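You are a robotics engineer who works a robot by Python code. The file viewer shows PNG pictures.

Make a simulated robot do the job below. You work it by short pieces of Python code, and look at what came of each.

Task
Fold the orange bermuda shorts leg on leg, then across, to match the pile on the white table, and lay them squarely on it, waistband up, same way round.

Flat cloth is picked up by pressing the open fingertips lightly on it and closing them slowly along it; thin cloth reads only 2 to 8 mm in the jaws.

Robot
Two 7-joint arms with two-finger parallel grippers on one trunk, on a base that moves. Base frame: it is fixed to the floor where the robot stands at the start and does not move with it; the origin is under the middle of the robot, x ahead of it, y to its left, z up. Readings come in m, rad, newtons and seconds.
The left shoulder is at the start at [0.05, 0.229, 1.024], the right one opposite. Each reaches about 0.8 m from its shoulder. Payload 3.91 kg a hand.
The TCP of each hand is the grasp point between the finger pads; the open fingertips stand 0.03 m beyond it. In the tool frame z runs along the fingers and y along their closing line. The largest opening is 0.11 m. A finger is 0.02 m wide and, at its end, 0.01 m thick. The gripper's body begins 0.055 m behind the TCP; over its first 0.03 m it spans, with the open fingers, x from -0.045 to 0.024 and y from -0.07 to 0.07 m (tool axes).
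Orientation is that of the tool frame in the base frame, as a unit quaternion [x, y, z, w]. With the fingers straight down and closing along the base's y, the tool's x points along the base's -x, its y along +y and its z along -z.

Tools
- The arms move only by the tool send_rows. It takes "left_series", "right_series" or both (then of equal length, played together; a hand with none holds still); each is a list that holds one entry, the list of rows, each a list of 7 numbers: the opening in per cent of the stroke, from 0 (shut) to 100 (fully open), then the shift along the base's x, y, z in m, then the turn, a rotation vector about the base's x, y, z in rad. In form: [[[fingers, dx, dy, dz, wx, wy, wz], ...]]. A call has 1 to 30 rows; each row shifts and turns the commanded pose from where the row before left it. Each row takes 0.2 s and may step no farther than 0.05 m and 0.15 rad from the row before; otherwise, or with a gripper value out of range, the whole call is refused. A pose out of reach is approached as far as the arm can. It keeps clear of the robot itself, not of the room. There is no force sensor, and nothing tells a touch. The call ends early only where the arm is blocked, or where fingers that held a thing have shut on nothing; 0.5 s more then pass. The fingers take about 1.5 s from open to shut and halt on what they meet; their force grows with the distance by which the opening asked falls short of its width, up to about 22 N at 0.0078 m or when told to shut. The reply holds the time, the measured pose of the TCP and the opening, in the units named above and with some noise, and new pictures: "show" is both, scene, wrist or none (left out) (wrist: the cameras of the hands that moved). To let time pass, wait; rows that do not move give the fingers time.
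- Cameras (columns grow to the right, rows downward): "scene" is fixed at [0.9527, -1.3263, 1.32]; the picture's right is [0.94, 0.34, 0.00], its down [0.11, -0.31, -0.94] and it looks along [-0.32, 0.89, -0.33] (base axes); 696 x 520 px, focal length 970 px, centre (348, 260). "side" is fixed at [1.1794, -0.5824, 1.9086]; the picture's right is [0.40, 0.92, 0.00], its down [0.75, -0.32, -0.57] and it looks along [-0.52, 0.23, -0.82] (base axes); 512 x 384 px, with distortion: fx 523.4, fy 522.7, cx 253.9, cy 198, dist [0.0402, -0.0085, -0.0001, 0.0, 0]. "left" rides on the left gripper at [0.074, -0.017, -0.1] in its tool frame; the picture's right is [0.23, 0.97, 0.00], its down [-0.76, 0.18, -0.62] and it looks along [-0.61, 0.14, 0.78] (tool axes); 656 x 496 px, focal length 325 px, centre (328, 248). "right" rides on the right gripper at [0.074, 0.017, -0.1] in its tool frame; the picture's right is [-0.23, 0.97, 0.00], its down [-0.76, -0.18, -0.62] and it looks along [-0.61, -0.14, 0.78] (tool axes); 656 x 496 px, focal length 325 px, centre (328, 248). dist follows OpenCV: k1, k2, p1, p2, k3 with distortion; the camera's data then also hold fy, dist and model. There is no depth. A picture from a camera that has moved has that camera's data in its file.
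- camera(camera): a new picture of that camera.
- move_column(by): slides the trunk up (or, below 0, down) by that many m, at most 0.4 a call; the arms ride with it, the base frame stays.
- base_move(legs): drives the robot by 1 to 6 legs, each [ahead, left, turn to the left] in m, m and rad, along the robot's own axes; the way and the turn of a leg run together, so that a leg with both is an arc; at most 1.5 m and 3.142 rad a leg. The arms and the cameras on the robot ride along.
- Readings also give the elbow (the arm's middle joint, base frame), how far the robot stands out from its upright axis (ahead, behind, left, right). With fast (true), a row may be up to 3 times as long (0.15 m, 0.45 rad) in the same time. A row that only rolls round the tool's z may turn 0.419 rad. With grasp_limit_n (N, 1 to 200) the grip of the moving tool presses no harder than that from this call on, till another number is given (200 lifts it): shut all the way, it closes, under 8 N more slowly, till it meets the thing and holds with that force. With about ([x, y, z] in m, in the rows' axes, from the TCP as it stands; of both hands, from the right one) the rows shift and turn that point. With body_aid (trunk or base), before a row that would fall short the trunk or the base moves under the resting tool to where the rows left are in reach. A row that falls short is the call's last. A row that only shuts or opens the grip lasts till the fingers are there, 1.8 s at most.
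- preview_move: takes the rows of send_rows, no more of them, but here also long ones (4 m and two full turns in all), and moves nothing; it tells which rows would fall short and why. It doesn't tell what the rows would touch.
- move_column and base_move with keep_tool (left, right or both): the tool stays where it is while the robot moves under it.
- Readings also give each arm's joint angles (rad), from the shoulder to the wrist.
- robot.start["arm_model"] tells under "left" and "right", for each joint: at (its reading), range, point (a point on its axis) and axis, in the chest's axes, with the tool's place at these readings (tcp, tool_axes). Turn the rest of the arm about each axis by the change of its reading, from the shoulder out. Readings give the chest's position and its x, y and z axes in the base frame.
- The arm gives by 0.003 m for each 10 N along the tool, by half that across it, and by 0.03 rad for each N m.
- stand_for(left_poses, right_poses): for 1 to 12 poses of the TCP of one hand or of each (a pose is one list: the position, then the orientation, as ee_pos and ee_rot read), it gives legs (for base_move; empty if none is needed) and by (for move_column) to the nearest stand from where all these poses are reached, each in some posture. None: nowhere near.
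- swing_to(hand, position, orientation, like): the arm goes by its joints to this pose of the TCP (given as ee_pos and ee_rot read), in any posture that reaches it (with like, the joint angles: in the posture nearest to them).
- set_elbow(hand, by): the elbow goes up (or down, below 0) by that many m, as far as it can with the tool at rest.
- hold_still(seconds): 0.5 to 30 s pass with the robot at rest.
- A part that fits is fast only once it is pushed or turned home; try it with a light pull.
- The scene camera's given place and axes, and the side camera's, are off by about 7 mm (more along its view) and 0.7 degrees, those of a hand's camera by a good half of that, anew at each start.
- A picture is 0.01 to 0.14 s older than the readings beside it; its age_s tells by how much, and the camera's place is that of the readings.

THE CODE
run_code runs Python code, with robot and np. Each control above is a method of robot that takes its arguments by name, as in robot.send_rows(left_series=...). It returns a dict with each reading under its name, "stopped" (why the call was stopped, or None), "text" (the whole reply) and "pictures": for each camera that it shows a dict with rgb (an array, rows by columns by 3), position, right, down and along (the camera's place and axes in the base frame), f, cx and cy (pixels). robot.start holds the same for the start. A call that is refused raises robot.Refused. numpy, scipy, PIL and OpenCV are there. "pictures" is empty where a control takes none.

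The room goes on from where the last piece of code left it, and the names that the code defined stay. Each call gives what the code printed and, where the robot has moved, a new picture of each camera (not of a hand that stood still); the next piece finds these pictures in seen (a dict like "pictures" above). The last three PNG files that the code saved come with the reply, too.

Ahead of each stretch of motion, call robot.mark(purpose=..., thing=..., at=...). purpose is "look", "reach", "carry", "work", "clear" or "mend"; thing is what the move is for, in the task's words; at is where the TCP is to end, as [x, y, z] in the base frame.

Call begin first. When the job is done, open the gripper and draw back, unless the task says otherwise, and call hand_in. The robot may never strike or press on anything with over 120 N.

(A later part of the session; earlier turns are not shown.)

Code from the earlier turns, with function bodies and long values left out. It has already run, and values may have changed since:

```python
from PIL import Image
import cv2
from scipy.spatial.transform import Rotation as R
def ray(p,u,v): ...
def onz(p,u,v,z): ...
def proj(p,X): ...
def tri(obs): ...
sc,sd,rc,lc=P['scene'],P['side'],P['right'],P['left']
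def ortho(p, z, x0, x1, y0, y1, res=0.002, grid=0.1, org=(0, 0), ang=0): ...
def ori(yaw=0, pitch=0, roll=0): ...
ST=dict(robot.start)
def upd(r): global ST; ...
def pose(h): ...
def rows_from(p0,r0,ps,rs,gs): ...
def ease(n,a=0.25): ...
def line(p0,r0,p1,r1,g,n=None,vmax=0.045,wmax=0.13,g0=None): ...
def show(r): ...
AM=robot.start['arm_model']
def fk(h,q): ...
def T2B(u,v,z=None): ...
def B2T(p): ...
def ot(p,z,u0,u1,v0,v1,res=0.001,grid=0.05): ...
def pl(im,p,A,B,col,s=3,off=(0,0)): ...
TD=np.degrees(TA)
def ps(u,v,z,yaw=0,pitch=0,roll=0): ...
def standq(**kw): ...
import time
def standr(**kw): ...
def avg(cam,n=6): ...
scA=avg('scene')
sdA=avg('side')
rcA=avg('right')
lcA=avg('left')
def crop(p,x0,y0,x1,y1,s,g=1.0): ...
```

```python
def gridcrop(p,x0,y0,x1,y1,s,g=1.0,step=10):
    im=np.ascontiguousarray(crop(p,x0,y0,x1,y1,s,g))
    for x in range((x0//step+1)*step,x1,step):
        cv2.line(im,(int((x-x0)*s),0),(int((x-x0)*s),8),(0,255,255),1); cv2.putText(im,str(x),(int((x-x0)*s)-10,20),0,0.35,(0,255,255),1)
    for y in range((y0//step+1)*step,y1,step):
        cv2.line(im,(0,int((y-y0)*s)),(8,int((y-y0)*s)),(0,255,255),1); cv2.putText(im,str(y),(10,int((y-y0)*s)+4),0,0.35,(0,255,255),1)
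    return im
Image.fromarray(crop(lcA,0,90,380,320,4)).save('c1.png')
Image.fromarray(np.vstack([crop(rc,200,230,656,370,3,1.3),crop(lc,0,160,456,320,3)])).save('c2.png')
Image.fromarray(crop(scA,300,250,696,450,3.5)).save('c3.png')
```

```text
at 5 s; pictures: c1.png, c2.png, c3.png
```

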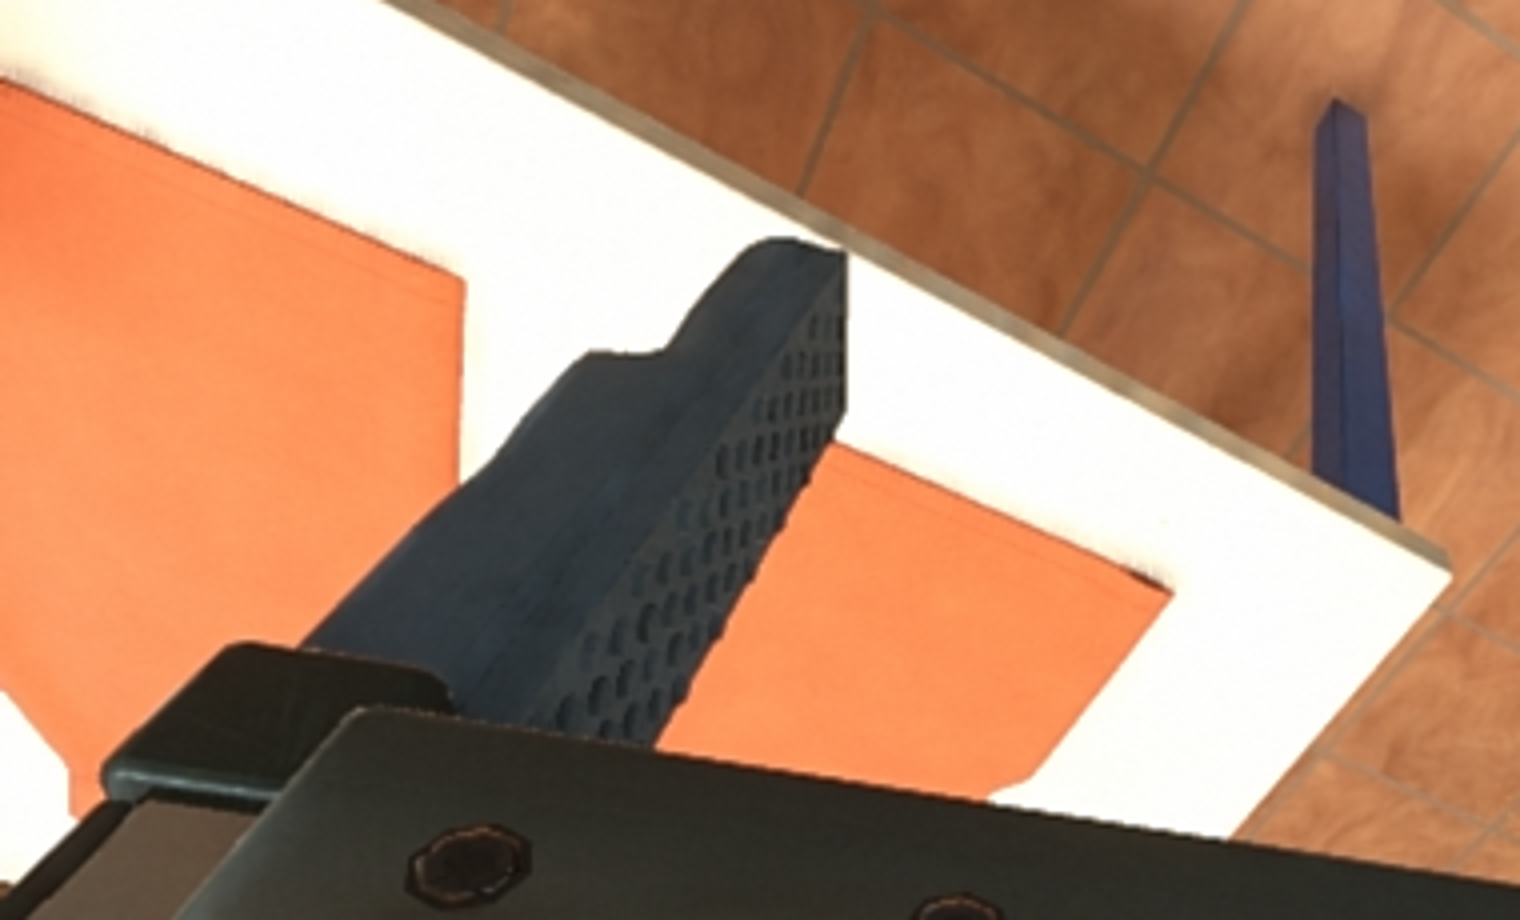

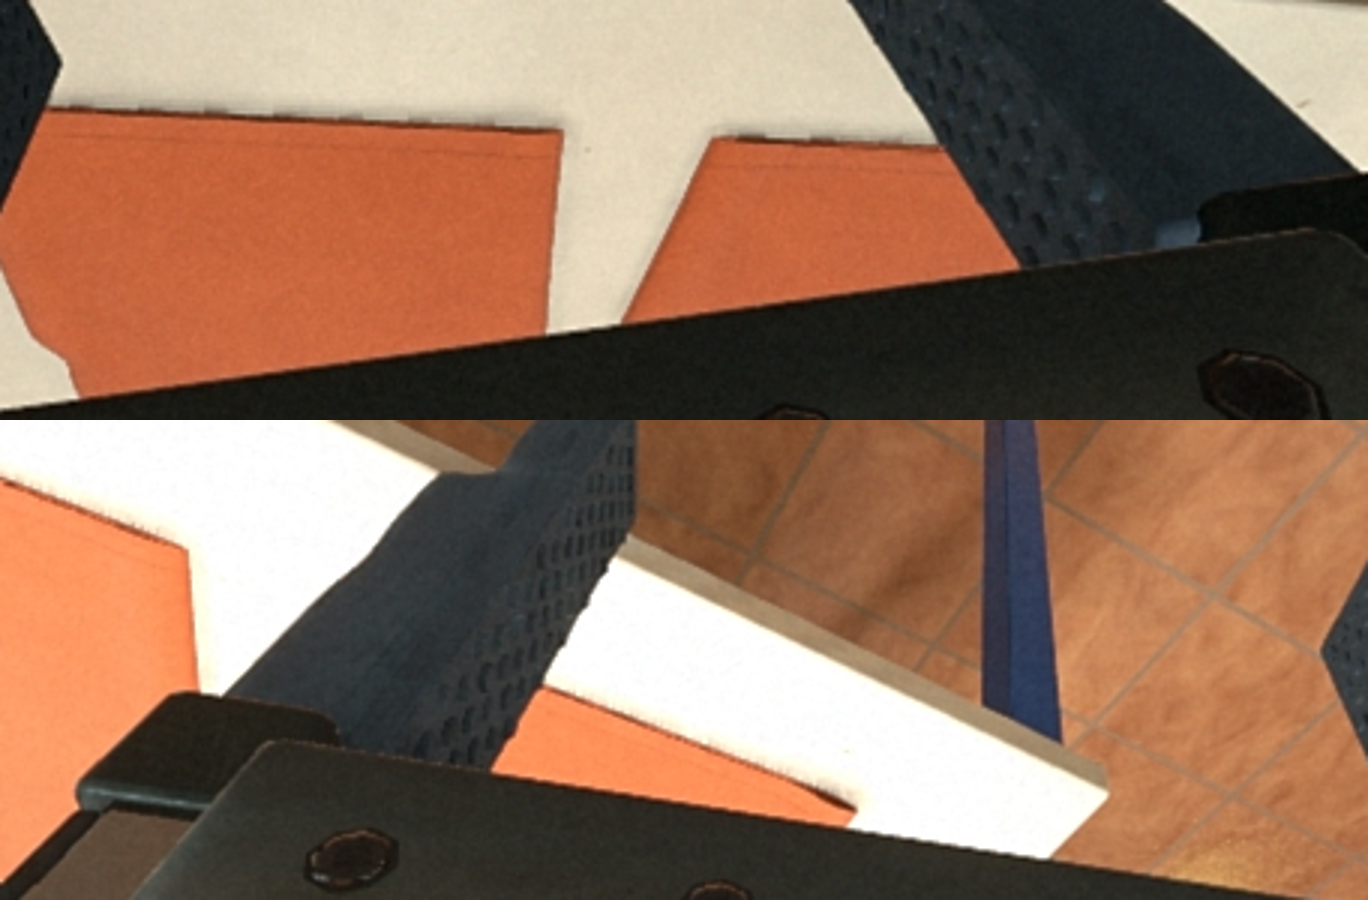

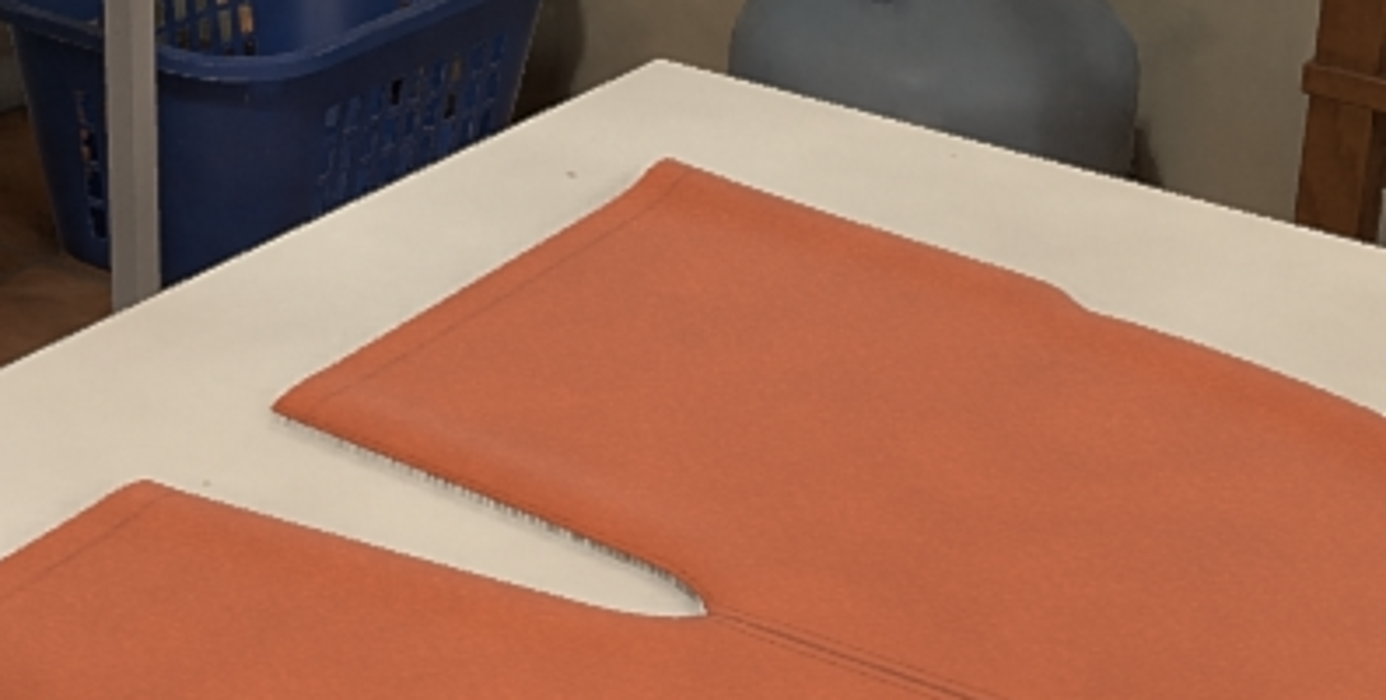

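```python
from scipy.optimize import least_squares
views={'S':(sc,'scene'),'D':(sd,'side'),'R0':(rc,'right'),'L0':(lc,'left'),'R1':(rcA,'right'),'L1':(lcA,'left')}
def S3(x,y): return (300+x/3.5,250+y/3.5)
def D3(x,y): return (90+x/4.5,220+y/4.5)
def R0(x,y): return (200+x/3,230+y/3)
def L0(x,y): return (x/3,160+(y-420)/3)
def L1(x,y): return (x/4,90+y/4)
def R1(x,y): return (260+x/3.5,y/3.5)
OBS={
'corner':{'S':S3(660,59),'D':(1246/3,618.5/3),'L0':L0(1108,795),'L1':L1(1451,576)},
'speck1':{'S':S3(571,174),'D':D3(1226,26),'R0':R0(1303,104),'L0':L0(848,750),'L1':L1(1165,521)},
'speck2':{'S':S3(207,484),'D':D3(673,161),'R0':R0(587,149)},
'Lohem':{'S':S3(668,157),'D':D3(1284,68),'L0':L0(858,809),'L1':L1(1173,593)},
'Lihem':{'S':S3(272,408),'D':D3(772,126),'R0':R0(714,139)},
'Rihem':{'S':S3(149,479),'D':D3(643,141),'R0':R0(563,130),'L0':L0(189,550),'L1':L1(466,280)},
'Rohem':{'S':(140+153/8,440+414/8),'D':D3(108,194)},
'crotch':{'S':S3(707,612),'D':D3(751,469)},
'Rnotch':{'D':D3(159,538),'R0':R0(67,360),'R1':R1(150,104),'L1':L1(69,768)},
'Rnotch2':{'D':D3(129,497),'R0':R0(34,336),'R1':R1(101,75)},
'Lnotch':{'S':S3(1090,311),'D':D3(1323,403)},
}
def corr(p,x):
    q=dict(p); M=np.array([p['right'],p['down'],p['along']]).T
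    M2=M@R.from_rotvec(x[3:6]).as_matrix()
    q['position']=np.array(p['position'])+M@x[:3]; q['right'],q['down'],q['along']=M2.T
    return q
cams=['scene','side','right','left']
def runBA(OBS,views,flat=('corner','speck1','speck2'),extra=None):
    names=list(OBS)
    X0=np.array([tri([(views[k][0],*uv) for k,uv in OBS[n].items()])[0] for n in names])
    vn=[k for k in views if views[k][1] in('left','right')]
    def un(x):
        C={c:x[6*i:6*i+6] for i,c in enumerate(cams)}; o=24
        V={k:x[o+3*i:o+3*i+3] for i,k in enumerate(vn)}; o+=3*len(vn)
        return C,V,x[o],x[o+1:].reshape(-1,3)
    def cv(k,C,V):
        q=corr(views[k][0],C[views[k][1]])
        if k in V: q['position']=q['position']+V[k]
        return q
    def res(x):
        C,V,zt,X=un(x); r=[]
        cc={k:cv(k,C,V) for k in views}
        for i,n in enumerate(names):
            for k,uv in OBS[n].items(): r+=list((proj(cc[k],X[i])[0][0]-uv)/0.6)
            if n in flat: r.append((X[i,2]-zt)/0.0005)
        for c in cams:
            s_=1 if c in('scene','side') else 0.55
            r+=list(C[c]/(np.array([.005,.005,.008,.008,.008,.008])*s_))
        for k in V: r+=list(V[k]/0.002)
        return np.array(r)
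    x=least_squares(res,np.r_[np.zeros(24+3*len(vn)),0.805,X0.ravel()],loss='soft_l1')
    C,V,zt,X=un(x.x); print('cost',x.cost,'table z',zt)
    for c in cams: print(c,C[c])
    return C,V,zt,dict(zip(names,X))
CC,VV,ZT,XX=runBA(OBS,views)
for n in XX: print(n,XX[n],B2T(XX[n]))
def cp(p,c): return corr(p,CC[c])
q=cp(rcA,'right')
for n,uv,dz in [('Rwaist',R1(455,507),.014),('Rwb',R1(445,460),.014),('Lwaist',R1(1175,309),.014),('Lwb',R1(1205,235),.014),('cen',R1(805,320),.006),('cen0',R1(846,0),.006),('wtop1',R1(535,477),.006),('wtop2',R1(1060,322),.006),('farR',(336/2,451/2),0),('far',(655,110.5),0),('rightedge',(0,111.5),0)]:
    print(n,B2T(onz(q,*uv,ZT+dz)))
q=cp(sd,'side')
for uv in [(0,230.5),(415.3,206.2),(469,384)]: print(B2T(onz(q,*uv,ZT)))
print('legs',B2T(onz(cp(lcA,'left'),*L1(1337,99),0)),B2T(onz(cp(lcA,'left'),*L1(1317,125),0)),[B2T(onz(cp(rc,'right'),*uv,0)) for uv in [(121,53.5),(123,67),(486,99),(481.5,108)]])
```

```text
cost 264.0096262634459 table z 0.8145884227743867
scene [ 0.0017 -0.0007  0.0095  0.0023 -0.0102 -0.0075]
side [ 0.0004 -0.0002  0.0026  0.0057 -0.003  -0.0009]
right [-0.0111  0.0002  0.0089  0.0002  0.0002 -0.0002]
left [ 0.0022  0.0013 -0.0018  0.0001 -0.0414  0.0023]
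corner [0.6545 0.0807 0.8146] [-0.0009 -0.008   0.8146]
speck1 [ 0.6525 -0.0683  0.8146] [ 0.0465 -0.1493  0.8146]
speck2 [ 0.6106 -0.3788  0.8146] [ 0.1096 -0.4562  0.8146]
Lohem [ 0.6898 -0.0575  0.8232] [ 0.0781 -0.1268  0.8232]
Lihem [ 0.6136 -0.3227  0.8175] [ 0.0938 -0.4023  0.8175]
Rihem [ 0.5933 -0.389   0.8177] [ 0.0966 -0.4716  0.8177]
Rohem [ 0.5156 -0.6549  0.8209] [ 0.1112 -0.7482  0.8209]
crotch [ 0.7819 -0.4075  0.8161] [ 0.2807 -0.4267  0.8161]
Rnotch [ 0.7057 -0.6771  0.8204] [ 0.2979 -0.7063  0.8204]
Rnotch2 [ 0.6819 -0.6856  0.8224] [ 0.2782 -0.7222  0.8224]
Lnotch [ 0.8636 -0.1372  0.8171] [ 0.2685 -0.1446  0.8171]
Rwaist [ 0.5763 -0.6026  0.8286]
Rwb [ 0.5346 -0.6052  0.8286]
Lwaist [ 0.5655 -0.2102  0.8286]
Lwb [ 0.5177 -0.2172  0.8286]
cen [ 0.5104 -0.4084  0.8206]
cen0 [ 0.3455 -0.4227  0.8206]
wtop1 [ 0.5773 -0.5524  0.8206]
wtop2 [ 0.5616 -0.2656  0.8206]
farR [ 0.6903 -1.24    0.8146]
far [ 0.6979 -0.0313  0.8146]
rightedge [ 0.2687 -1.2339  0.8146]
[-0.0011 -1.0315  0.8146]
[-0.0022 -0.0075  0.8146]
[ 0.434  -0.0075  0.8146]
legs [ 0.0462 -0.0652  0.    ] [ 0.0787 -0.0692  0.    ] [array([ 0.0369, -1.1941,  0.    ]), array([ 0.074 , -1.1983,  0.    ]), array([ 0.035 , -0.0403,  0.    ]), array([ 0.0637, -0.0435,  0.    ])]
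at 5 s; pictures: none, as the robot has not moved
```

```python
def resid(OBS,views,CC,VV,XX):
    for n in OBS:
        s_=''
        for k,uv in OBS[n].items():
            q=corr(views[k][0],CC[views[k][1]])
            if k in VV: q['position']=q['position']+VV[k]
            s_+=f' {k}{np.round(proj(q,XX[n])[0][0]-uv,1)}'
        print(n,s_)
resid(OBS,views,CC,VV,XX); print(VV)
for drop in (('L0','L1'),('R0','R1'),('S',),('D',)):
    O2={n:{k:v for k,v in o.items() if k not in drop} for n,o in OBS.items()}; O2={n:o for n,o in O2.items() if len(o)>1}
    print(drop); C2,V2,Z2,X2=runBA(O2,views); print({n:B2T(X2[n]) for n in X2 if n in('corner','speck1','Rihem')})
for p in (lc,lcA,rc,rcA): print({k:v for k,v in p.items() if k!='rgb'})
```

```text
corner  S[-0.1  0. ] D[-0.1  0.5] L0[ 0.2 -0. ] L1[-0.   0.1]
speck1  S[-0.1  0.1] D[0.4 0. ] R0[0.1 0.3] L0[-0.2 -0.4] L1[ 0.  -0.1]
speck2  S[ 0.2 -0.2] D[-0.3  0. ] R0[-0.  -0.2]
Lohem  S[0.3 0.1] D[-0.2 -0.6] L0[-0.4  0.1] L1[ 0.4 -0.2]
Lihem  S[ 0.2 -0.2] D[-0.1  0. ] R0[-0.2 -0.2]
Rihem  S[-0.7  0.1] D[-0.4 -0.6] R0[-0.5 -0.1] L0[0.1 0.5] L1[1.4 1.9]
Rohem  S[0.1 0.1] D[-0.2 -0.3]
crotch  S[0.2 0.1] D[-0.1 -0.4]
Rnotch  D[0.7 0.1] R0[ 0.4 -0.5] R1[0.4 0.5] L1[-46.  -95.5]
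Rnotch2  D[0.3 0.5] R0[0.1 0.9] R1[-0.5 -0.4]
Lnotch  S[-0.3 -0.1] D[0.2 0.8]
{'R0': array([ 0.0001, -0.0011, -0.0009]), 'L0': array([ 0.0026, -0.0005,  0.0002]), 'R1': array([-0.0002, -0.0005,  0.0003]), 'L1': array([-0.0024,  0.002 ,  0.0004])}
('L0', 'L1')
cost 8.482371297374902 table z 0.8137986881719714
scene [ 0.0038 -0.0016  0.0132  0.0042 -0.0057 -0.0071]
side [ 0.0005 -0.0014 -0.005   0.0061  0.0064  0.0019]
right [-0.0015  0.0002  0.0044  0.0002 -0.002   0.0004]
left [ 0.  0.  0.  0. -0.  0.]
{'corner': array([-0.0017,  0.0093,  0.8138]), 'speck1': array([ 0.0459, -0.1347,  0.8137]), 'Rihem': array([ 0.0966, -0.4595,  0.8169])}
('R0', 'R1')
cost 131.20689513820008 table z 0.8038671068388097
scene [ 0.0002  0.002   0.0037 -0.0005 -0.0056 -0.0087]
side [ 0.0054  0.0001 -0.0034  0.0036 -0.0001  0.004 ]
right [ 0.  0. -0. -0. -0. -0.]
left [-0.001  -0.0005 -0.0024 -0.0002 -0.0161  0.0024]
{'corner': array([-0.0018,  0.0065,  0.8038]), 'speck1': array([ 0.0465, -0.138 ,  0.804 ]), 'Rihem': array([ 0.0958, -0.464 ,  0.8072])}
('S',)
cost 255.32236038888536 table z 0.8162899164446275
scene [0. 0. 0. 0. 0. 0.]
side [ 0.0003 -0.      0.0098  0.0043 -0.005  -0.0075]
right [-0.0094  0.0008  0.0119 -0.0004 -0.0005 -0.0013]
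left [ 0.0052  0.001  -0.0082  0.001  -0.0544  0.0014]
{'corner': array([-0.0013, -0.0129,  0.8164]), 'speck1': array([ 0.0472, -0.1543,  0.8163]), 'Rihem': array([ 0.0864, -0.4765,  0.8309])}
('D',)
cost 169.80705373408563 table z 0.8087478122753469
scene [-0.0002 -0.0063  0.0423  0.0021 -0.0049  0.0088]
side [-0. -0. -0. -0. -0.  0.]
right [-0.0015 -0.001   0.0721 -0.0035  0.091   0.0042]
left [ 0.0016  0.0005  0.0037  0.003  -0.0003  0.0145]
{'corner': array([-0.012 ,  0.0136,  0.8087]), 'speck1': array([ 0.034 , -0.1284,  0.8088]), 'Rihem': array([ 0.077 , -0.4438,  0.8121])}
{'position': array([ 0.2749, -0.0578,  1.2032]), 'right': array([-0.2265,  0.974 ,  0.0008]), 'down': array([0.7559, 0.1753, 0.6307]), 'along': array([ 0.6142,  0.1435, -0.776 ]), 'f': 325.4, 'cx': 328.0, 'cy': 248.0, 'age_s': 0.081}
{'position': array([ 0.2747, -0.0578,  1.353 ]), 'right': array([-0.2264,  0.974 ,  0.0009]), 'down': array([0.7556, 0.1751, 0.6312]), 'along': array([ 0.6146,  0.1435, -0.7756]), 'f': 325.4, 'cx': 328.0, 'cy': 248.0, 'age_s': 0.067}
{'position': array([ 0.2791, -0.3852,  1.1449]), 'right': array([ 0.2221,  0.9751, -0.0044]), 'down': array([ 0.7595, -0.1702,  0.6279]), 'along': array([ 0.6114, -0.1428, -0.7783]), 'f': 325.4, 'cx': 328.0, 'cy': 248.0, 'age_s': 0.093}
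{'position': array([ 0.4529, -0.5126,  1.3166]), 'right': array([0.5529, 0.8268, 0.1036]), 'down': array([ 0.3036, -0.3157,  0.899 ]), 'along': array([ 0.7759, -0.4656, -0.4256]), 'f': 325.4, 'cx': 328.0, 'cy': 248.0, 'age_s': 0.079}
at 5 s; pictures: none, as the robot has not moved
```

```python
del OBS['Rnotch']['L1']
CC,VV,ZT,XX=runBA(OBS,views)
resid(OBS,views,CC,VV,XX)
for n in XX: print(n,XX[n],B2T(XX[n]))
q=cp(rcA,'right')
for n,uv,dz in [('Rwaist',R1(455,507),.012),('Rwb',R1(445,460),.012),('Lwaist',R1(1175,309),.012),('Lwb',R1(1205,235),.012),('cen',R1(805,320),.004),('cen0',R1(846,0),.004),('wtop1',R1(535,477),.004),('wtop2',R1(1060,322),.004),('farR',(336/2,451/2),0),('far',(655,110.5),0),('rightedge',(0,111.5),0)]:
    print(n,B2T(onz(q,*uv,ZT+dz)))
q=cp(sd,'side')
for uv in [(0,230.5),(415.3,206.2),(469,384)]: print(B2T(onz(q,*uv,ZT)))
print('legs',B2T(onz(cp(lcA,'left'),*L1(1337,99),0)),B2T(onz(cp(lcA,'left'),*L1(1317,125),0)),[B2T(onz(cp(rc,'right'),*uv,0)) for uv in [(121,53.5),(123,67),(486,99),(481.5,108)]])
```

```text
cost 11.97029496540792 table z 0.8071139623937763
scene [ 0.0049 -0.0001  0.0099  0.0012 -0.0064 -0.0126]
side [ 0.0009 -0.001  -0.006   0.0042  0.0076 -0.0003]
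right [-0.0007 -0.002   0.0064  0.0029 -0.002  -0.0002]
left [-0.0014  0.0018 -0.0058 -0.0014 -0.0043 -0.0014]
corner  S[-0.2 -0.2] D[-0.   0.1] L0[-0. -0.] L1[-0.   0.4]
speck1  S[-0.2  0.2] D[ 0.2 -0. ] R0[-0.1  0.4] L0[ 0.3 -0.2] L1[-0.1 -0.1]
speck2  S[ 0.1 -0.1] D[-0.3  0.2] R0[ 0.1 -0.2]
Lohem  S[0.3 0.2] D[-0.1 -0.8] L0[-0.2  0.1] L1[ 0.1 -0.2]
Lihem  S[ 0.1 -0.2] D[-0.   0.2] R0[-0.1 -0.2]
Rihem  S[0.  0.2] D[-0.  -0.2] R0[ 0.2 -0.1] L0[-0.1  0.2] L1[-0.1 -0. ]
Rohem  S[0. 0.] D[-0. -0.]
crotch  S[0.1 0.1] D[-0.1 -0.3]
Rnotch  D[ 0.1 -0.3] R0[-0.1 -0.6] R1[0.1 0.5]
Rnotch2  D[0.  0.4] R0[0.2 0.7] R1[-0.3 -0.4]
Lnotch  S[-0.2 -0.1] D[0.1 0.5]
corner [0.659  0.1024 0.807 ] [-0.0038  0.0139  0.807 ]
speck1 [ 0.6572 -0.0507  0.8072] [ 0.0451 -0.1312  0.8072]
speck2 [ 0.6147 -0.3659  0.8072] [ 0.1092 -0.4428  0.8072]
Lohem [ 0.695  -0.0394  0.816 ] [ 0.077 -0.108  0.816]
Lihem [ 0.6177 -0.309   0.8102] [ 0.0932 -0.388   0.8102]
Rihem [ 0.5977 -0.3755  0.8099] [ 0.0963 -0.4574  0.8099]
Rohem [ 0.5178 -0.6446  0.8126] [ 0.1099 -0.7378  0.8126]
crotch [ 0.788  -0.3963  0.8104] [ 0.2827 -0.4141  0.8104]
Rnotch [ 0.7084 -0.669   0.8149] [ 0.2978 -0.6978  0.8149]
Rnotch2 [ 0.6851 -0.6772  0.8163] [ 0.2785 -0.7133  0.8163]
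Lnotch [ 0.8711 -0.1223  0.8116] [ 0.2706 -0.128   0.8116]
Rwaist [ 0.5836 -0.5921  0.8191]
Rwb [ 0.5414 -0.5945  0.8191]
Lwaist [ 0.5733 -0.1932  0.8191]
Lwb [ 0.5248 -0.2001  0.8191]
cen [ 0.517  -0.3945  0.8111]
cen0 [ 0.3497 -0.4085  0.8111]
wtop1 [ 0.5845 -0.541   0.8111]
wtop2 [ 0.5691 -0.2496  0.8111]
farR [ 0.695  -1.2371  0.8071]
far [ 0.7044 -0.015   0.8071]
rightedge [ 0.2693 -1.2317  0.8071]
[-0.0041 -1.0221  0.8071]
[-0.004   0.0139  0.8071]
[0.439  0.0113 0.8071]
legs [ 0.0243 -0.0281 -0.    ] [ 0.0568 -0.0314  0.    ] [array([ 0.029 , -1.1874,  0.    ]), array([ 0.0661, -1.1916,  0.    ]), array([ 0.0283, -0.0334,  0.    ]), array([ 0.0569, -0.0367,  0.    ])]
at 5 s; pictures: none, as the robot has not moved
```

```python
def oT(yaw=0,pitch=0,roll=0): return ori(TD+yaw,pitch,roll)
def tcp_from_tip(u,v,z,o):   # fingertip centre -> TCP
    return T2B(u,v,z)-0.03*o.apply([0,0,1])
def chest_now():
    ax=np.array(ST['chest axes']); return np.array(ST['chest position'],float),np.arctan2(ax[0][1],ax[0][0])
def emu(st,p,o):
    # st=(u,v,heading deg (table frame),chest z)
    c,h=chest_now(); Rs=R.from_euler('z',h-np.radians(TD+st[2]))
    return c+Rs.apply(np.array(p)-T2B(st[0],st[1],st[3])),Rs*o
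def prev(seqL=None,seqR=None):
    kw={}
    for h,sq in(('left',seqL),('right',seqR)):
        if sq is None: continue
        p0,r0=pose(h); e=[emu(st,p,o) for st,p,o in sq]
        kw[h+'_series']=[rows_from(p0,r0,[x[0] for x in e],[x[1] for x in e],[50]*len(e))]
    return robot.preview_move(**kw)['text']
def W(st,u,v,z,yaw=0,pitch=0,roll=0):
    o=oT(yaw,pitch,roll); return (st,tcp_from_tip(u,v,z,o),o)
for hd in (40,50,60):
  for vs in (-0.82,-0.87,-0.92):
    for cz in (1.08,):
        s1=(-0.22,vs,hd,cz); s2=(-0.22,vs+0.33,hd,cz)
        L=[W(s1,0.16,-0.70,0.90,3,15),W(s1,0.16,-0.70,0.81,3,15),W(s1,0.15,-0.59,1.0,3,15),W(s2,0.13,-0.15,0.83,3,15,-20)]
        Rr=[W(s1,0.54,-0.575,0.90,10,35),W(s1,0.54,-0.575,0.81,10,35),W(s1,0.54,-0.55,0.91,10,35),W(s2,0.53,-0.225,0.83,10,35)]
        print(hd,vs,cz,prev(L,Rr))
```

```text
40 -0.82 1.08 right hand would fall short: row 1, 2, 3, 4 (row 1: joint 1, 2 at its end (1 is at the shoulder); short by 0.1 m and 0.052 rad; another posture of the arm reaches the last pose; with body_aid the robot looks for a place from which the rows are in reach)
40 -0.87 1.08 right hand would fall short: row 1, 2, 3, 4 (row 1: joint 1, 2 at its end (1 is at the shoulder); short by 0.158 m and 0.07 rad; no clear posture reaches the last pose from here; it does with the base 0.1 m ahead and 0.0 to the left; it does with the tool turned by [0.07, -0.471, 0.209] rad about the base axes; with body_aid the robot looks for a place from which the rows are in reach)
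40 -0.92 1.08 left hand would fall short: row 4 (row 4: joint 7 at its end (1 is at the shoulder); short by 0.038 m and 0.07 rad; another posture of the arm reaches the last pose; with body_aid the robot looks for a place from which the rows are in reach)
right hand would fall short: row 1, 2, 3, 4 (row 1: joint 1, 2 at its end (1 is at the shoulder); short by 0.214 m and 0.087 rad; no clear posture reaches the last pose from here; it does with the base 0.1 m ahead and 0.0 to the left; with body_aid the robot looks for a place from which the rows are in reach)
50 -0.82 1.08 right hand would fall short: row 2, 3, 4 (row 2: joint 1, 2 at its end (1 is at the shoulder); short by 0.078 m and 0.0 rad; another posture of the arm reaches the last pose; with body_aid the robot looks for a place from which the rows are in reach)
50 -0.87 1.08 left hand would fall short: row 4 (row 4: joint 7 at its end (1 is at the shoulder); short by 0.026 m and 0.052 rad; another posture of the arm reaches the last pose; with body_aid the robot looks for a place from which the rows are in reach)
right hand would fall short: row 1, 2, 3, 4 (row 1: joint 1, 2 at its end (1 is at the shoulder); short by 0.053 m and 0.052 rad; another posture of the arm reaches the last pose; with body_aid the robot looks for a place from which the rows are in reach)
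50 -0.92 1.08 left hand would fall short: row 4 (row 4: joint 7 at its end (1 is at the shoulder); short by 0.073 m and 0.122 rad; another posture of the arm reaches the last pose; with body_aid the robot looks for a place from which the rows are in reach)
right hand would fall short: row 1, 2, 3, 4 (row 1: joint 1, 2 at its end (1 is at the shoulder); short by 0.112 m and 0.105 rad; no clear posture reaches the last pose from here; it does with the base 0.1 m ahead and 0.0 to the left; it does with the tool turned by [0.0, -0.471, 0.209] rad about the base axes; with body_aid the robot looks for a place from which the rows are in reach)
60 -0.82 1.08 left hand would fall short: row 1, 2, 4 (row 1: joint 2 at its end (1 is at the shoulder); short by 0.023 m and 0.07 rad; another posture of the arm reaches the last pose; with body_aid the robot looks for a place from which the rows are in reach)
60 -0.87 1.08 left hand would fall short: row 4 (row 4: joint 7 at its end (1 is at the shoulder); short by 0.07 m and 0.122 rad; another posture of the arm reaches the last pose; with body_aid the robot looks for a place from which the rows are in reach)
right hand would fall short: row 2, 3, 4 (row 2: joint 1, 2 at its end (1 is at the shoulder); short by 0.02 m and 0.0 rad; another posture of the arm reaches the last pose; with body_aid the robot looks for a place from which the rows are in reach)
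60 -0.92 1.08 left hand would fall short: row 4 (row 4: joint 7 at its end (1 is at the shoulder); short by 0.125 m and 0.209 rad; another posture of the arm reaches the last pose; with body_aid the robot looks for a place from which the rows are in reach)
right hand would fall short: row 1, 2, 3, 4 (row 1: joint 1, 2 at its end (1 is at the shoulder); short by 0.014 m and 0.017 rad; another posture of the arm reaches the last pose; with body_aid the robot looks for a place from which the rows are in reach)
at 5 s; pictures: scene, side
```

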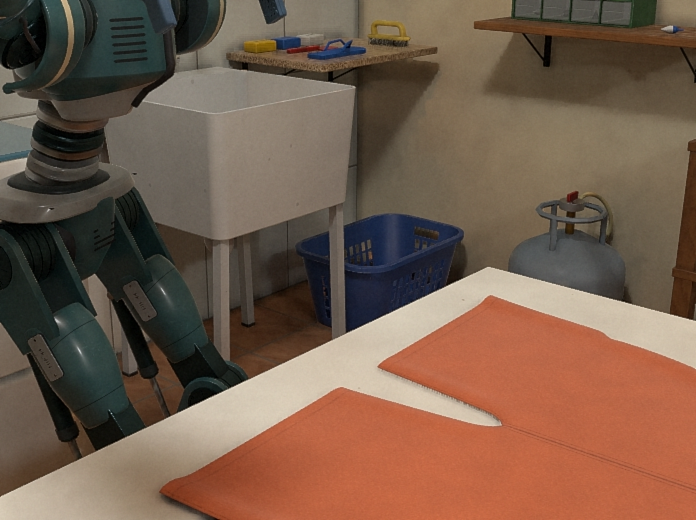

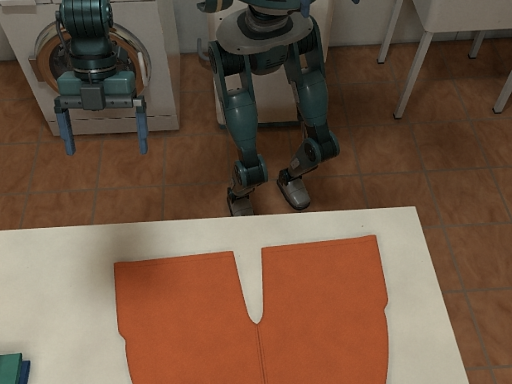

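```python
def _rot(a,t):
    K=np.array([[0,-a[2],a[1]],[a[2],0,-a[0]],[-a[1],a[0],0]]); return np.eye(3)+np.sin(t)*K+(1-np.cos(t))*K@K
MM={h:dict(ax=np.array([np.array(a)/np.linalg.norm(a) for a in AM[h]['axis']]),pt=np.array(AM[h]['point']),at=np.array(AM[h]['at']),lo=np.array(AM[h]['range'])[:,0],hi=np.array(AM[h]['range'])[:,1],tcp=np.array(AM[h]['tcp']),T=R.from_matrix(np.array(AM[h]['tool_axes']).T).as_matrix()) for h in('left','right')}
def fk(h,q):
    m=MM[h]; Rm=np.eye(3); t=np.zeros(3); pts=np.zeros((7,3));axs=np.zeros((7,3))
    for i in range(7):
        a=m['ax'][i];p=m['pt'][i]; pts[i]=Rm@p+t; axs[i]=Rm@a
        Ri=_rot(a,q[i]-m['at'][i]); t=t+Rm@(p-Ri@p); Rm=Rm@Ri
    return Rm@m['tcp']+t,Rm@m['T'],pts,axs
def ik(h,p,Rm,q0,it=60,center=0.3):
    m=MM[h]; q=np.array(q0,float); mid=(m['lo']+m['hi'])/2; hr=(m['hi']-m['lo'])/2
    for k in range(it):
        pp,T,pts,axs=fk(h,q)
        e=np.r_[p-pp,0.3*R.from_matrix(Rm@T.T).as_rotvec()]
        J=np.vstack([np.cross(axs,pp-pts).T,0.3*axs.T])
        Ji=J.T@np.linalg.inv(J@J.T+2e-4*np.eye(6))
        g=-((q-mid)/hr)**7*center*(k<it-12); g[3]*=0.0
        dq=Ji@e+(np.eye(7)-Ji@J)@g
        n=np.abs(dq).max()
        if n>0.4: dq*=0.4/n
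        q=np.clip(q+dq,m['lo']+0.005,m['hi']-0.005)
    pp,T,pts,axs=fk(h,q)
    err=np.linalg.norm(p-pp)+0.3*R.from_matrix(Rm@T.T).magnitude()
    return q,err,pts
def tochest(st,p,o):
    Rs=R.from_euler('z',-np.radians(TD+st[2])); return Rs.apply(np.array(p)-T2B(st[0],st[1],st[3])),(Rs*o).as_matrix()
def marg(h,q): m=MM[h]; return np.minimum(q-m['lo'],m['hi']-q)
rng=np.random.default_rng(0)
def allik(h,w,n=25):
    p,Rm=tochest(*w); out=[]
    for i in range(n):
        q,e,pts=ik(h,p,Rm,rng.uniform(MM[h]['lo'],MM[h]['hi']),80)
        if e<0.003 and not any(np.abs(q-o[0]).max()<0.5 for o in out): out.append((q,pts[3]))
    return out
print(ST['right_joint angles'],ST['left_joint angles'])
s1=(-0.22,-0.85,52,1.08)
for h,w in(('right',W(s1,0.54,-0.575,0.81,10,35)),('left',W(s1,0.16,-0.70,0.81,3,15)),('left',W((-0.22,-0.52,52,1.08),0.13,-0.15,0.83,3,15,-20))):
    print(h,tochest(*w)[0])
    for q,el in allik(h,w): print('  ',np.round(q,2),np.round(el,2),round(marg(h,q).min(),2))
```

```text
[-0.628, 2.372, 0.457, 0.757, 2.201, -1.339, 0.082] [2.361, 0.115, -1.641, 1.447, -0.803, 1.693, -1.791]
right [ 0.6718 -0.4181 -0.2454]
   [ 1.76 -0.1   2.42  0.95  0.66  0.47 -2.84] [ 0.36 -0.21  0.04] 0.15
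   [ 1.35 -0.26  1.44  0.95 -1.38 -0.89  0.05] [ 0.35 -0.17 -0.07] 0.15
   [ 1.49  0.67 -1.75  0.95 -2.08  1.07 -1.91] [ 0.3  -0.41 -0.02] 0.79
   [ 1.   -0.02  0.52  0.95  2.5   1.26 -2.83] [ 0.32 -0.23 -0.15] 0.17
   [ 1.38  0.68 -1.51  0.95  0.92 -1.14  1.17] [ 0.3  -0.41 -0.05] 0.86
   [ 0.93  0.18  0.11  0.95 -0.28 -1.36  0.51] [ 0.31 -0.29 -0.17] 0.58
left [ 0.3471 -0.2012 -0.241 ]
   [ 1.4  -0.24 -1.61  1.48  1.2  -1.4   0.89] [ 0.34  0.14 -0.05] 0.16
   [ 1.52 -0.25 -1.71  1.48 -1.82  1.28 -2.21] [ 0.34  0.13 -0.02] 0.15
left [ 0.51   -0.0358 -0.2228]
   [ 1.3   0.23 -1.3   1.26  1.57 -1.39  0.07] [ 0.35  0.28 -0.08] 0.62
at 5 s; pictures: none, as the robot has not moved
```

```python
qR=np.array([1.38,0.68,-1.51,0.95,0.92,-1.14,1.17]); qL=np.array([1.52,-0.25,-1.71,1.48,-1.82,1.28,-2.21])
def chain(h,ws,q0):
    out=[];q=q0
    for w in ws:
        q,e,pts=ik(h,*tochest(*w),q,40); out.append((q,e,pts))
    return out
def segd(a,b,c,d):
    t=np.linspace(0,1,12)[:,None]; P_=a+(b-a)*t; Q=c+(d-c)*t
    return np.linalg.norm(P_[:,None]-Q[None],axis=2).min()
def armsep(l,r,wl,wr):
    A=[l[1],l[3],l[5],wl];B=[r[1],r[3],r[5],wr]
    return min(segd(A[i],A[i+1],B[j],B[j+1]) for i in range(3) for j in range(3))
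for hd in (45,52,58):
  for vs in (-0.80,-0.84,-0.88):
    for cz in (1.07,1.12):
        s1=(-0.222,vs,hd,cz); s2=(-0.222,vs+0.33,hd,cz)
        L=[W(s1,0.16,-0.70,0.81,8,15),W(s1,0.15,-0.59,1.0,4,15),W(s2,0.13,-0.15,0.83,0,15),W(s2,0.13,-0.10,0.88,0,15)]
        Rr=[W(s1,0.545,-0.55,0.81,8,35),W(s1,0.54,-0.55,0.92,4,35),W(s2,0.535,-0.235,0.83,0,35),W(s2,0.535,-0.19,0.86,0,35)]
        cl=chain('left',L,qL); cr=chain('right',Rr,qR)
        print(hd,vs,cz,'errL %.3f errR %.3f'%(max(c[1] for c in cl),max(c[1] for c in cr)),'Lq2 %.2f Lq7 %.2f'%(cl[0][0][1],min(c[0][6] for c in cl)),'Rq4',np.round([c[0][3] for c in cr],2),'sep %.2f'%armsep(cl[0][2],cr[0][2],tochest(*L[0])[0],tochest(*Rr[0])[0]))
```

```text
45 -0.8 1.07 errL 0.000 errR 0.000 Lq2 -0.26 Lq7 -2.71 Rq4 [0.8  0.84 0.89 0.59] sep 0.16
45 -0.8 1.12 errL 0.000 errR 0.000 Lq2 -0.27 Lq7 -2.69 Rq4 [0.71 0.84 0.82 0.52] sep 0.16
45 -0.84 1.07 errL 0.000 errR 0.063 Lq2 -0.16 Lq7 -2.83 Rq4 [0.46 0.52 0.61 0.04] sep 0.15
45 -0.84 1.12 errL 0.000 errR 0.026 Lq2 -0.17 Lq7 -2.82 Rq4 [0.14 0.53 0.5  0.43] sep 0.11
45 -0.88 1.07 errL 0.000 errR 0.048 Lq2 -0.07 Lq7 -2.96 Rq4 [0.44 0.04 0.04 0.04] sep 0.17
45 -0.88 1.12 errL 0.000 errR 0.050 Lq2 -0.08 Lq7 -2.96 Rq4 [0.44 0.04 0.04 0.04] sep 0.17
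52 -0.8 1.07 errL 0.000 errR 0.000 Lq2 -0.38 Lq7 -2.80 Rq4 [1.03 1.06 1.1  0.89] sep 0.17
52 -0.8 1.12 errL 0.000 errR 0.000 Lq2 -0.38 Lq7 -2.79 Rq4 [0.95 1.06 1.04 0.84] sep 0.17
52 -0.84 1.07 errL 0.000 errR 0.000 Lq2 -0.29 Lq7 -2.92 Rq4 [0.81 0.85 0.9  0.59] sep 0.18
52 -0.84 1.12 errL 0.000 errR 0.000 Lq2 -0.29 Lq7 -2.92 Rq4 [0.72 0.85 0.83 0.51] sep 0.17
52 -0.88 1.07 errL 0.017 errR 0.072 Lq2 -0.20 Lq7 -3.00 Rq4 [0.46 0.51 0.6  0.04] sep 0.16
52 -0.88 1.12 errL 0.017 errR 0.028 Lq2 -0.21 Lq7 -3.00 Rq4 [0.14 0.52 0.49 0.44] sep 0.12
58 -0.8 1.07 errL 0.072 errR 0.000 Lq2 -0.40 Lq7 -2.88 Rq4 [1.17 1.2  1.24 1.06] sep 0.20
58 -0.8 1.12 errL 0.069 errR 0.000 Lq2 -0.40 Lq7 -2.88 Rq4 [1.11 1.21 1.19 1.03] sep 0.21
58 -0.84 1.07 errL 0.004 errR 0.000 Lq2 -0.40 Lq7 -3.00 Rq4 [1.   1.03 1.07 0.84] sep 0.18
58 -0.84 1.12 errL 0.003 errR 0.000 Lq2 -0.40 Lq7 -3.00 Rq4 [0.92 1.03 1.01 0.8 ] sep 0.18
58 -0.88 1.07 errL 0.045 errR 0.000 Lq2 -0.32 Lq7 -3.00 Rq4 [0.77 0.8  0.85 0.49] sep 0.18
58 -0.88 1.12 errL 0.045 errR 0.000 Lq2 -0.32 Lq7 -3.00 Rq4 [0.67 0.8  0.78 0.39] sep 0.18
at 5 s; pictures: none, as the robot has not moved
```

```python
def leg_to(u,v,hd):
    c,h=chest_now(); d=T2B(u,v)-c[:2]; th=(np.radians(TD+hd)-h+np.pi)%(2*np.pi)-np.pi
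    a=-(h+th/2); e=np.array([np.cos(a)*d[0]-np.sin(a)*d[1],np.sin(a)*d[0]+np.cos(a)*d[1]])/np.sinc(th/2/np.pi)
    return [float(e[0]),float(e[1]),float(th)]
def stance():
    c,h=chest_now(); t=B2T(c); return (t[0],t[1],np.degrees(h)-TD,c[2])
lg=leg_to(-0.226,-0.812,49); print(lg)
robot.mark(purpose='reach',thing='right edge of the orange bermuda shorts',at=[float(x) for x in T2B(0.16,-0.72,0.84)])
r=upd(robot.base_move(legs=[lg])); print(r['text']); print(stance())
```

```text
[0.016092769056848918, -0.6358435709713158, 0.5183627878423156]
t: 10.8
left_ee_pos: [0.5002, -0.4696, 1.2537]
left_ee_rot: [-0.256, 0.967, 0.003, 0.004]
left_opening: 0.1099
left_joint angles: [2.361, 0.115, -1.641, 1.447, -0.803, 1.693, -1.791]
left_elbow: [0.2899, -0.2611, 1.3941]
right_ee_pos: [0.9366, -0.8307, 1.2606]
right_ee_rot: [-0.066, 0.971, 0.017, 0.231]
right_opening: 0.1099
right_joint angles: [-0.627, 2.372, 0.456, 0.761, 2.201, -1.337, 0.084]
right_elbow: [0.5662, -0.8901, 1.3491]
trunk travel left (down, up): [-0.394, 0.109]
robot x, y, heading: [0.1778, -0.6072, 0.515]
stands out: [0.6, 0.3, 0.3, 0.64]
chest position: [0.1767, -0.6068, 1.1741]
chest axes: [[0.8693, 0.4943, 0.0001], [-0.4943, 0.8693, 0.0001], [-0.0001, -0.0002, 1.0]]
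(np.float64(-0.22460999793986097), np.float64(-0.814829478372902), np.float64(48.9233581136684), np.float64(1.1741))
at 11 s; pictures: scene, right, left, side
```

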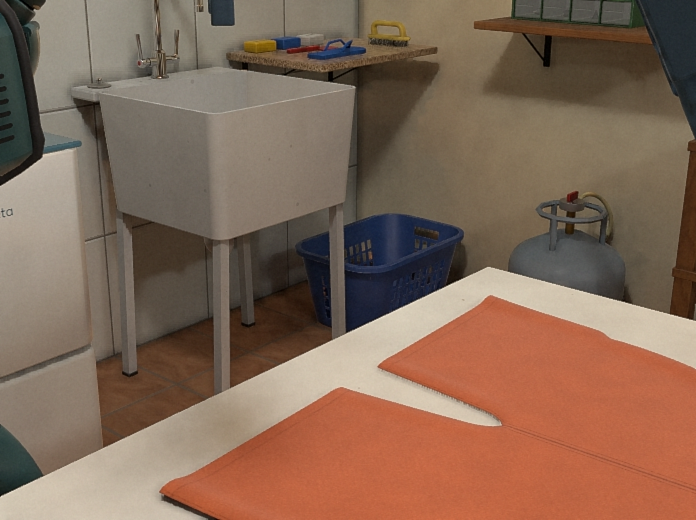

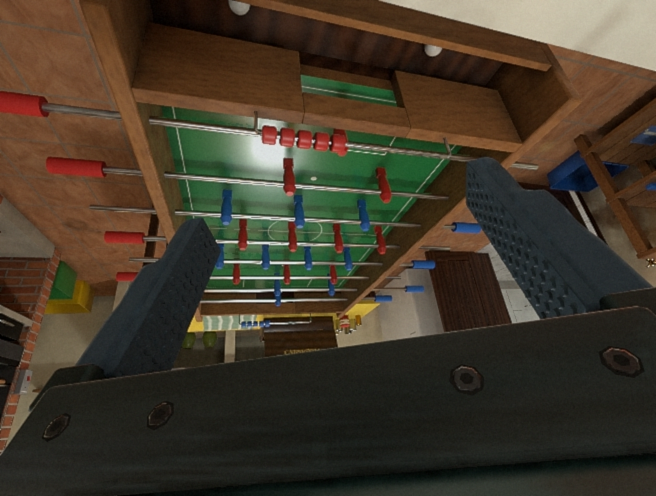

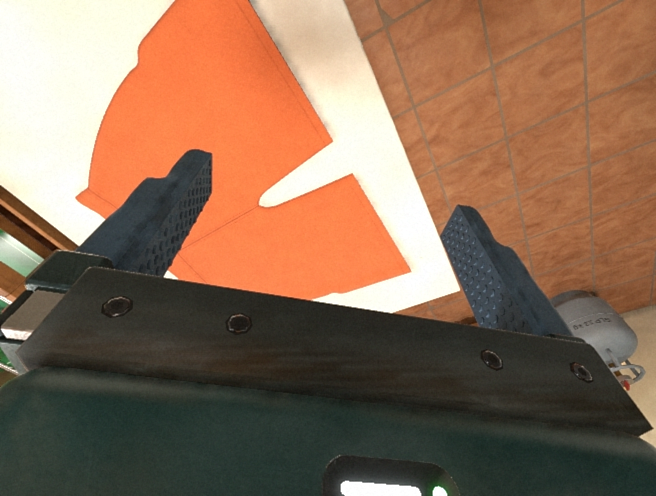

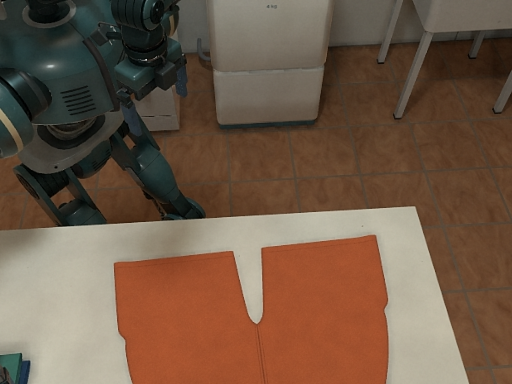

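```python
lcB=avg('left',4)
Image.fromarray(crop(lcB,60,0,480,320,3.5)).save('c1.png')
st=stance()
oB=oT(8,35); tipB=np.array([0.548,-0.575,ZT])
hov=tcp_from_tip(*tipB,oB)-0.12*oB.apply([0,0,1])+[0,0,0.084]
q1,e,_=ik('right',*tochest(st,hov,oB),qR); print(q1,e,hov)
q0=np.array(ST['right_joint angles'])
p_0=fk('right',q0)[0];p_1=fk('right',q1)[0]
for s_ in np.linspace(0,1,9):
    p,T,pts,_=fk('right',q0+(q1-q0)*s_); print(round(s_,2),p,pts[3],round(np.linalg.norm(np.cross(p-p_0,p_1-p_0))/np.linalg.norm(p_1-p_0),3))
print(); 
for q,el in allik('right',(st,hov,oB),30): print(np.round(q,2),el)
```

```text
[ 1.5375  0.815  -1.5324  1.3805  0.9559 -1.413   1.3244] 1.4545719899637227e-16 [ 0.9008 -0.6189  1.014 ]
0.0 [ 0.5499 -0.57    0.0857] [ 0.1988 -0.4384  0.1747] 0.0
0.12 [ 0.4433 -0.6868  0.068 ] [ 0.1312 -0.4814  0.1619] 0.136
0.25 [ 0.3565 -0.751  -0.0045] [ 0.0805 -0.5134  0.1212] 0.266
0.38 [ 0.318  -0.7608 -0.1058] [ 0.0576 -0.5329  0.0637] 0.355
0.5 [ 0.3354 -0.7239 -0.2012] [ 0.0669 -0.5392  0.0046] 0.383
0.62 [ 0.3967 -0.6531 -0.262 ] [ 0.1051 -0.532  -0.0408] 0.347
0.75 [ 0.4797 -0.5628 -0.2738] [ 0.1624 -0.5122 -0.0605] 0.259
0.88 [ 0.5612 -0.465  -0.2364] [ 0.2247 -0.4812 -0.0488] 0.137
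1.0 [ 0.6234 -0.3685 -0.1601] [ 0.2771 -0.4408 -0.0068] 0.0

[ 1.69  0.81 -1.77  1.38 -2.07  1.32 -1.76] [ 0.2777 -0.4391  0.0232]
[-1.07  2.52  0.68  1.38 -1.7   0.99 -1.64] [ 0.2838 -0.4003  0.1116]
[ 0.9  -0.03  0.26  1.38 -0.5  -1.67  0.31] [ 0.3054 -0.2257 -0.1768]
[ 0.91 -0.06  0.3   1.38  2.59  1.65 -2.86] [ 0.3067 -0.2165 -0.1745]
[ 1.26  0.76 -1.07  1.38  0.72 -1.57  1.18] [ 0.2781 -0.4298 -0.0643]
[-1.07  2.51  0.69  1.38  1.44 -0.99  1.5 ] [ 0.2836 -0.4016  0.1102]
at 11 s; pictures: c1.png
```

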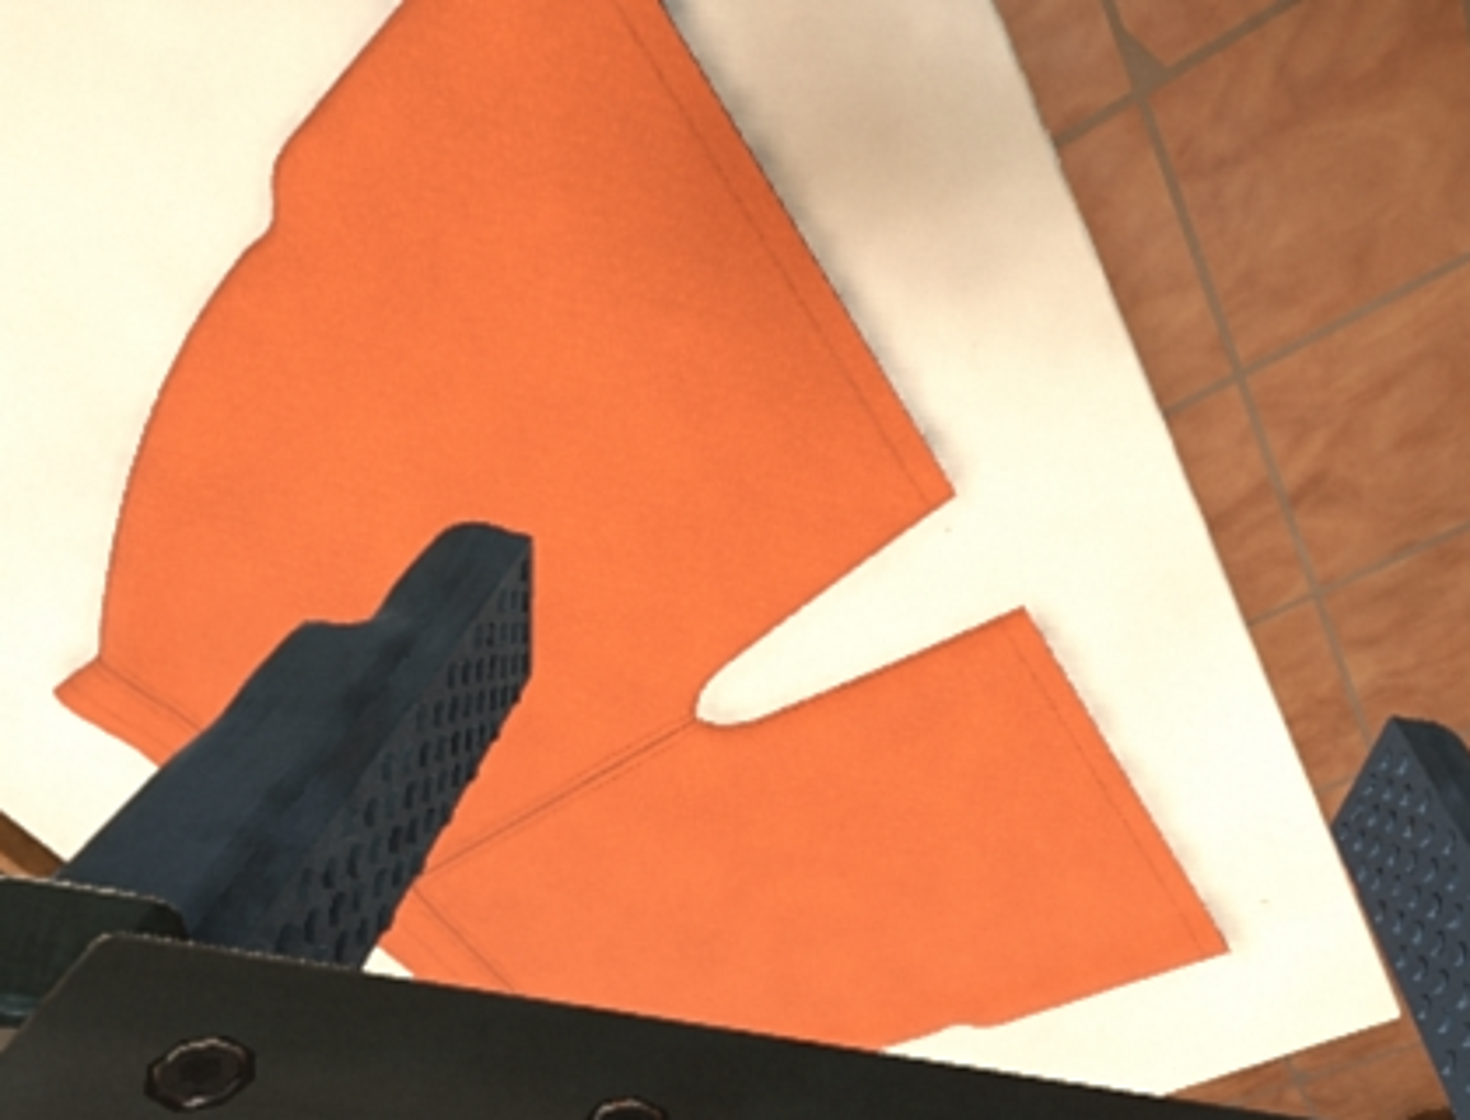

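```python
def L2(x,y): return (60+x/3.5,y/3.5)
views['L2']=(lcB,'left')
for n,uv in dict(speck1=(1265,902),speck2=(947,528),Lohem=(1230,951),Lihem=(1024,605),Rihem=(956,493),crotch=(694,717),Rnotch=(271,229),Rnotch2=(276,164),corner=(1401,1016)).items(): OBS[n]['L2']=L2(*uv)
OBS['Rwaist']={'R1':R1(455,507),'L2':L2(53,691)}
OBS['Rwb']={'R1':R1(445,460),'L2':L2(99,659)}
OBS['cen']={'R1':R1(805,320),'L2':L2(414,882)}
CC,VV,ZT,XX=runBA(OBS,views); resid(OBS,views,CC,VV,XX)
for n in XX: print(n,B2T(XX[n]))
robot.mark(purpose='reach',thing='right waist corner of the orange bermuda shorts',at=[float(x) for x in hov])
try:
    r=upd(robot.swing_to(hand='right',position=[float(x) for x in hov],orientation=[float(x) for x in oB.as_quat()],like=[float(x) for x in q1])); print(r['text'])
except robot.Refused as e: print('refused',e)
```

```text
cost 16.752509868694123 table z 0.8073602952883263
scene [ 0.0039 -0.0014  0.0079 -0.0003 -0.007  -0.0137]
side [ 0.0003 -0.0003 -0.0041  0.0045  0.0062  0.0002]
right [-0.0019 -0.0024  0.0076  0.0031 -0.003   0.0002]
left [-0.0014  0.0025 -0.004   0.0009 -0.0094 -0.0022]
corner  S[-0.3 -0.2] D[-0. -0.] L0[0.1 0.1] L1[0.1 0.4] L2[-0.5 -0.3]
speck1  S[-0.1  0.2] D[ 0.3 -0. ] R0[0.1 0.4] L0[ 0.1 -0.1] L1[-0.1 -0.1] L2[ 0.  -0.5]
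speck2  S[-0.  -0.1] D[-0.3  0.2] R0[-0.1 -0.2] L2[0.  0.3]
Lohem  S[0.4 0.3] D[-0.  -0.7] L0[-0.3  0.3] L1[ 0.1 -0.1] L2[ 0.5 -0.1]
Lihem  S[-0.  -0.2] D[-0.   0.1] R0[-0.2 -0.4] L2[-0.1  0.5]
Rihem  S[0.  0.1] D[-0.1 -0.2] R0[0.  0.1] L0[-0.  -0.1] L1[-0.1 -0.1] L2[-0.   0.4]
Rohem  S[0. 0.] D[-0. -0.]
crotch  S[ 0.2 -0.1] D[-0.4 -0. ] L2[ 0.3 -0.2]
Rnotch  D[ 0.2 -0.3] R0[ 0.  -0.4] R1[0.4 0.8] L2[ 0.1 -0.5]
Rnotch2  D[0.2 0.2] R0[0.3 0.5] R1[-0.3 -0.9] L2[-0.4  0. ]
Lnotch  S[-0.3 -0.1] D[0.2 0.6]
Rwaist  R1[-0.5  0. ] L2[0.2 0.3]
Rwb  R1[-0.1  0. ] L2[0.  0.1]
cen  R1[ 0. -0.] L2[-0. -0.]
corner [-0.0036  0.0104  0.8073]
speck1 [ 0.0455 -0.1342  0.8074]
speck2 [ 0.1091 -0.4452  0.8074]
Lohem [ 0.0774 -0.1111  0.8162]
Lihem [ 0.093  -0.3905  0.8103]
Rihem [ 0.0965 -0.4598  0.8103]
Rohem [ 0.1096 -0.7398  0.8126]
crotch [ 0.2834 -0.4171  0.8116]
Rnotch [ 0.2978 -0.6995  0.8152]
Rnotch2 [ 0.2778 -0.7149  0.8162]
Lnotch [ 0.2709 -0.1312  0.8124]
Rwaist [ 0.5571 -0.5991  0.8403]
Rwb [ 0.5394 -0.5988  0.8196]
cen [ 0.456  -0.4276  0.8703]
t: 15.4
left_ee_pos: [0.5003, -0.4694, 1.2537]
left_ee_rot: [-0.256, 0.967, 0.003, 0.004]
left_opening: 0.1099
left_joint angles: [2.363, 0.115, -1.641, 1.447, -0.801, 1.691, -1.791]
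left_elbow: [0.2899, -0.2611, 1.3941]
right_ee_pos: [0.9008, -0.6187, 1.0139]
right_ee_rot: [0.095, 0.949, -0.031, 0.299]
right_opening: 0.1099
right_joint angles: [1.492, 0.81, -1.461, 1.379, 0.918, -1.443, 1.309]
right_elbow: [0.6361, -0.8521, 1.158]
trunk travel left (down, up): [-0.394, 0.109]
robot x, y, heading: [0.1779, -0.6073, 0.515]
stands out: [0.68, 0.3, 0.3, 0.5]
chest position: [0.1768, -0.6068, 1.1743]
chest axes: [[0.8693, 0.4943, 0.0], [-0.4943, 0.8693, 0.0], [0.0, 0.0, 1.0]]
at 15 s; pictures: scene, right, side
```

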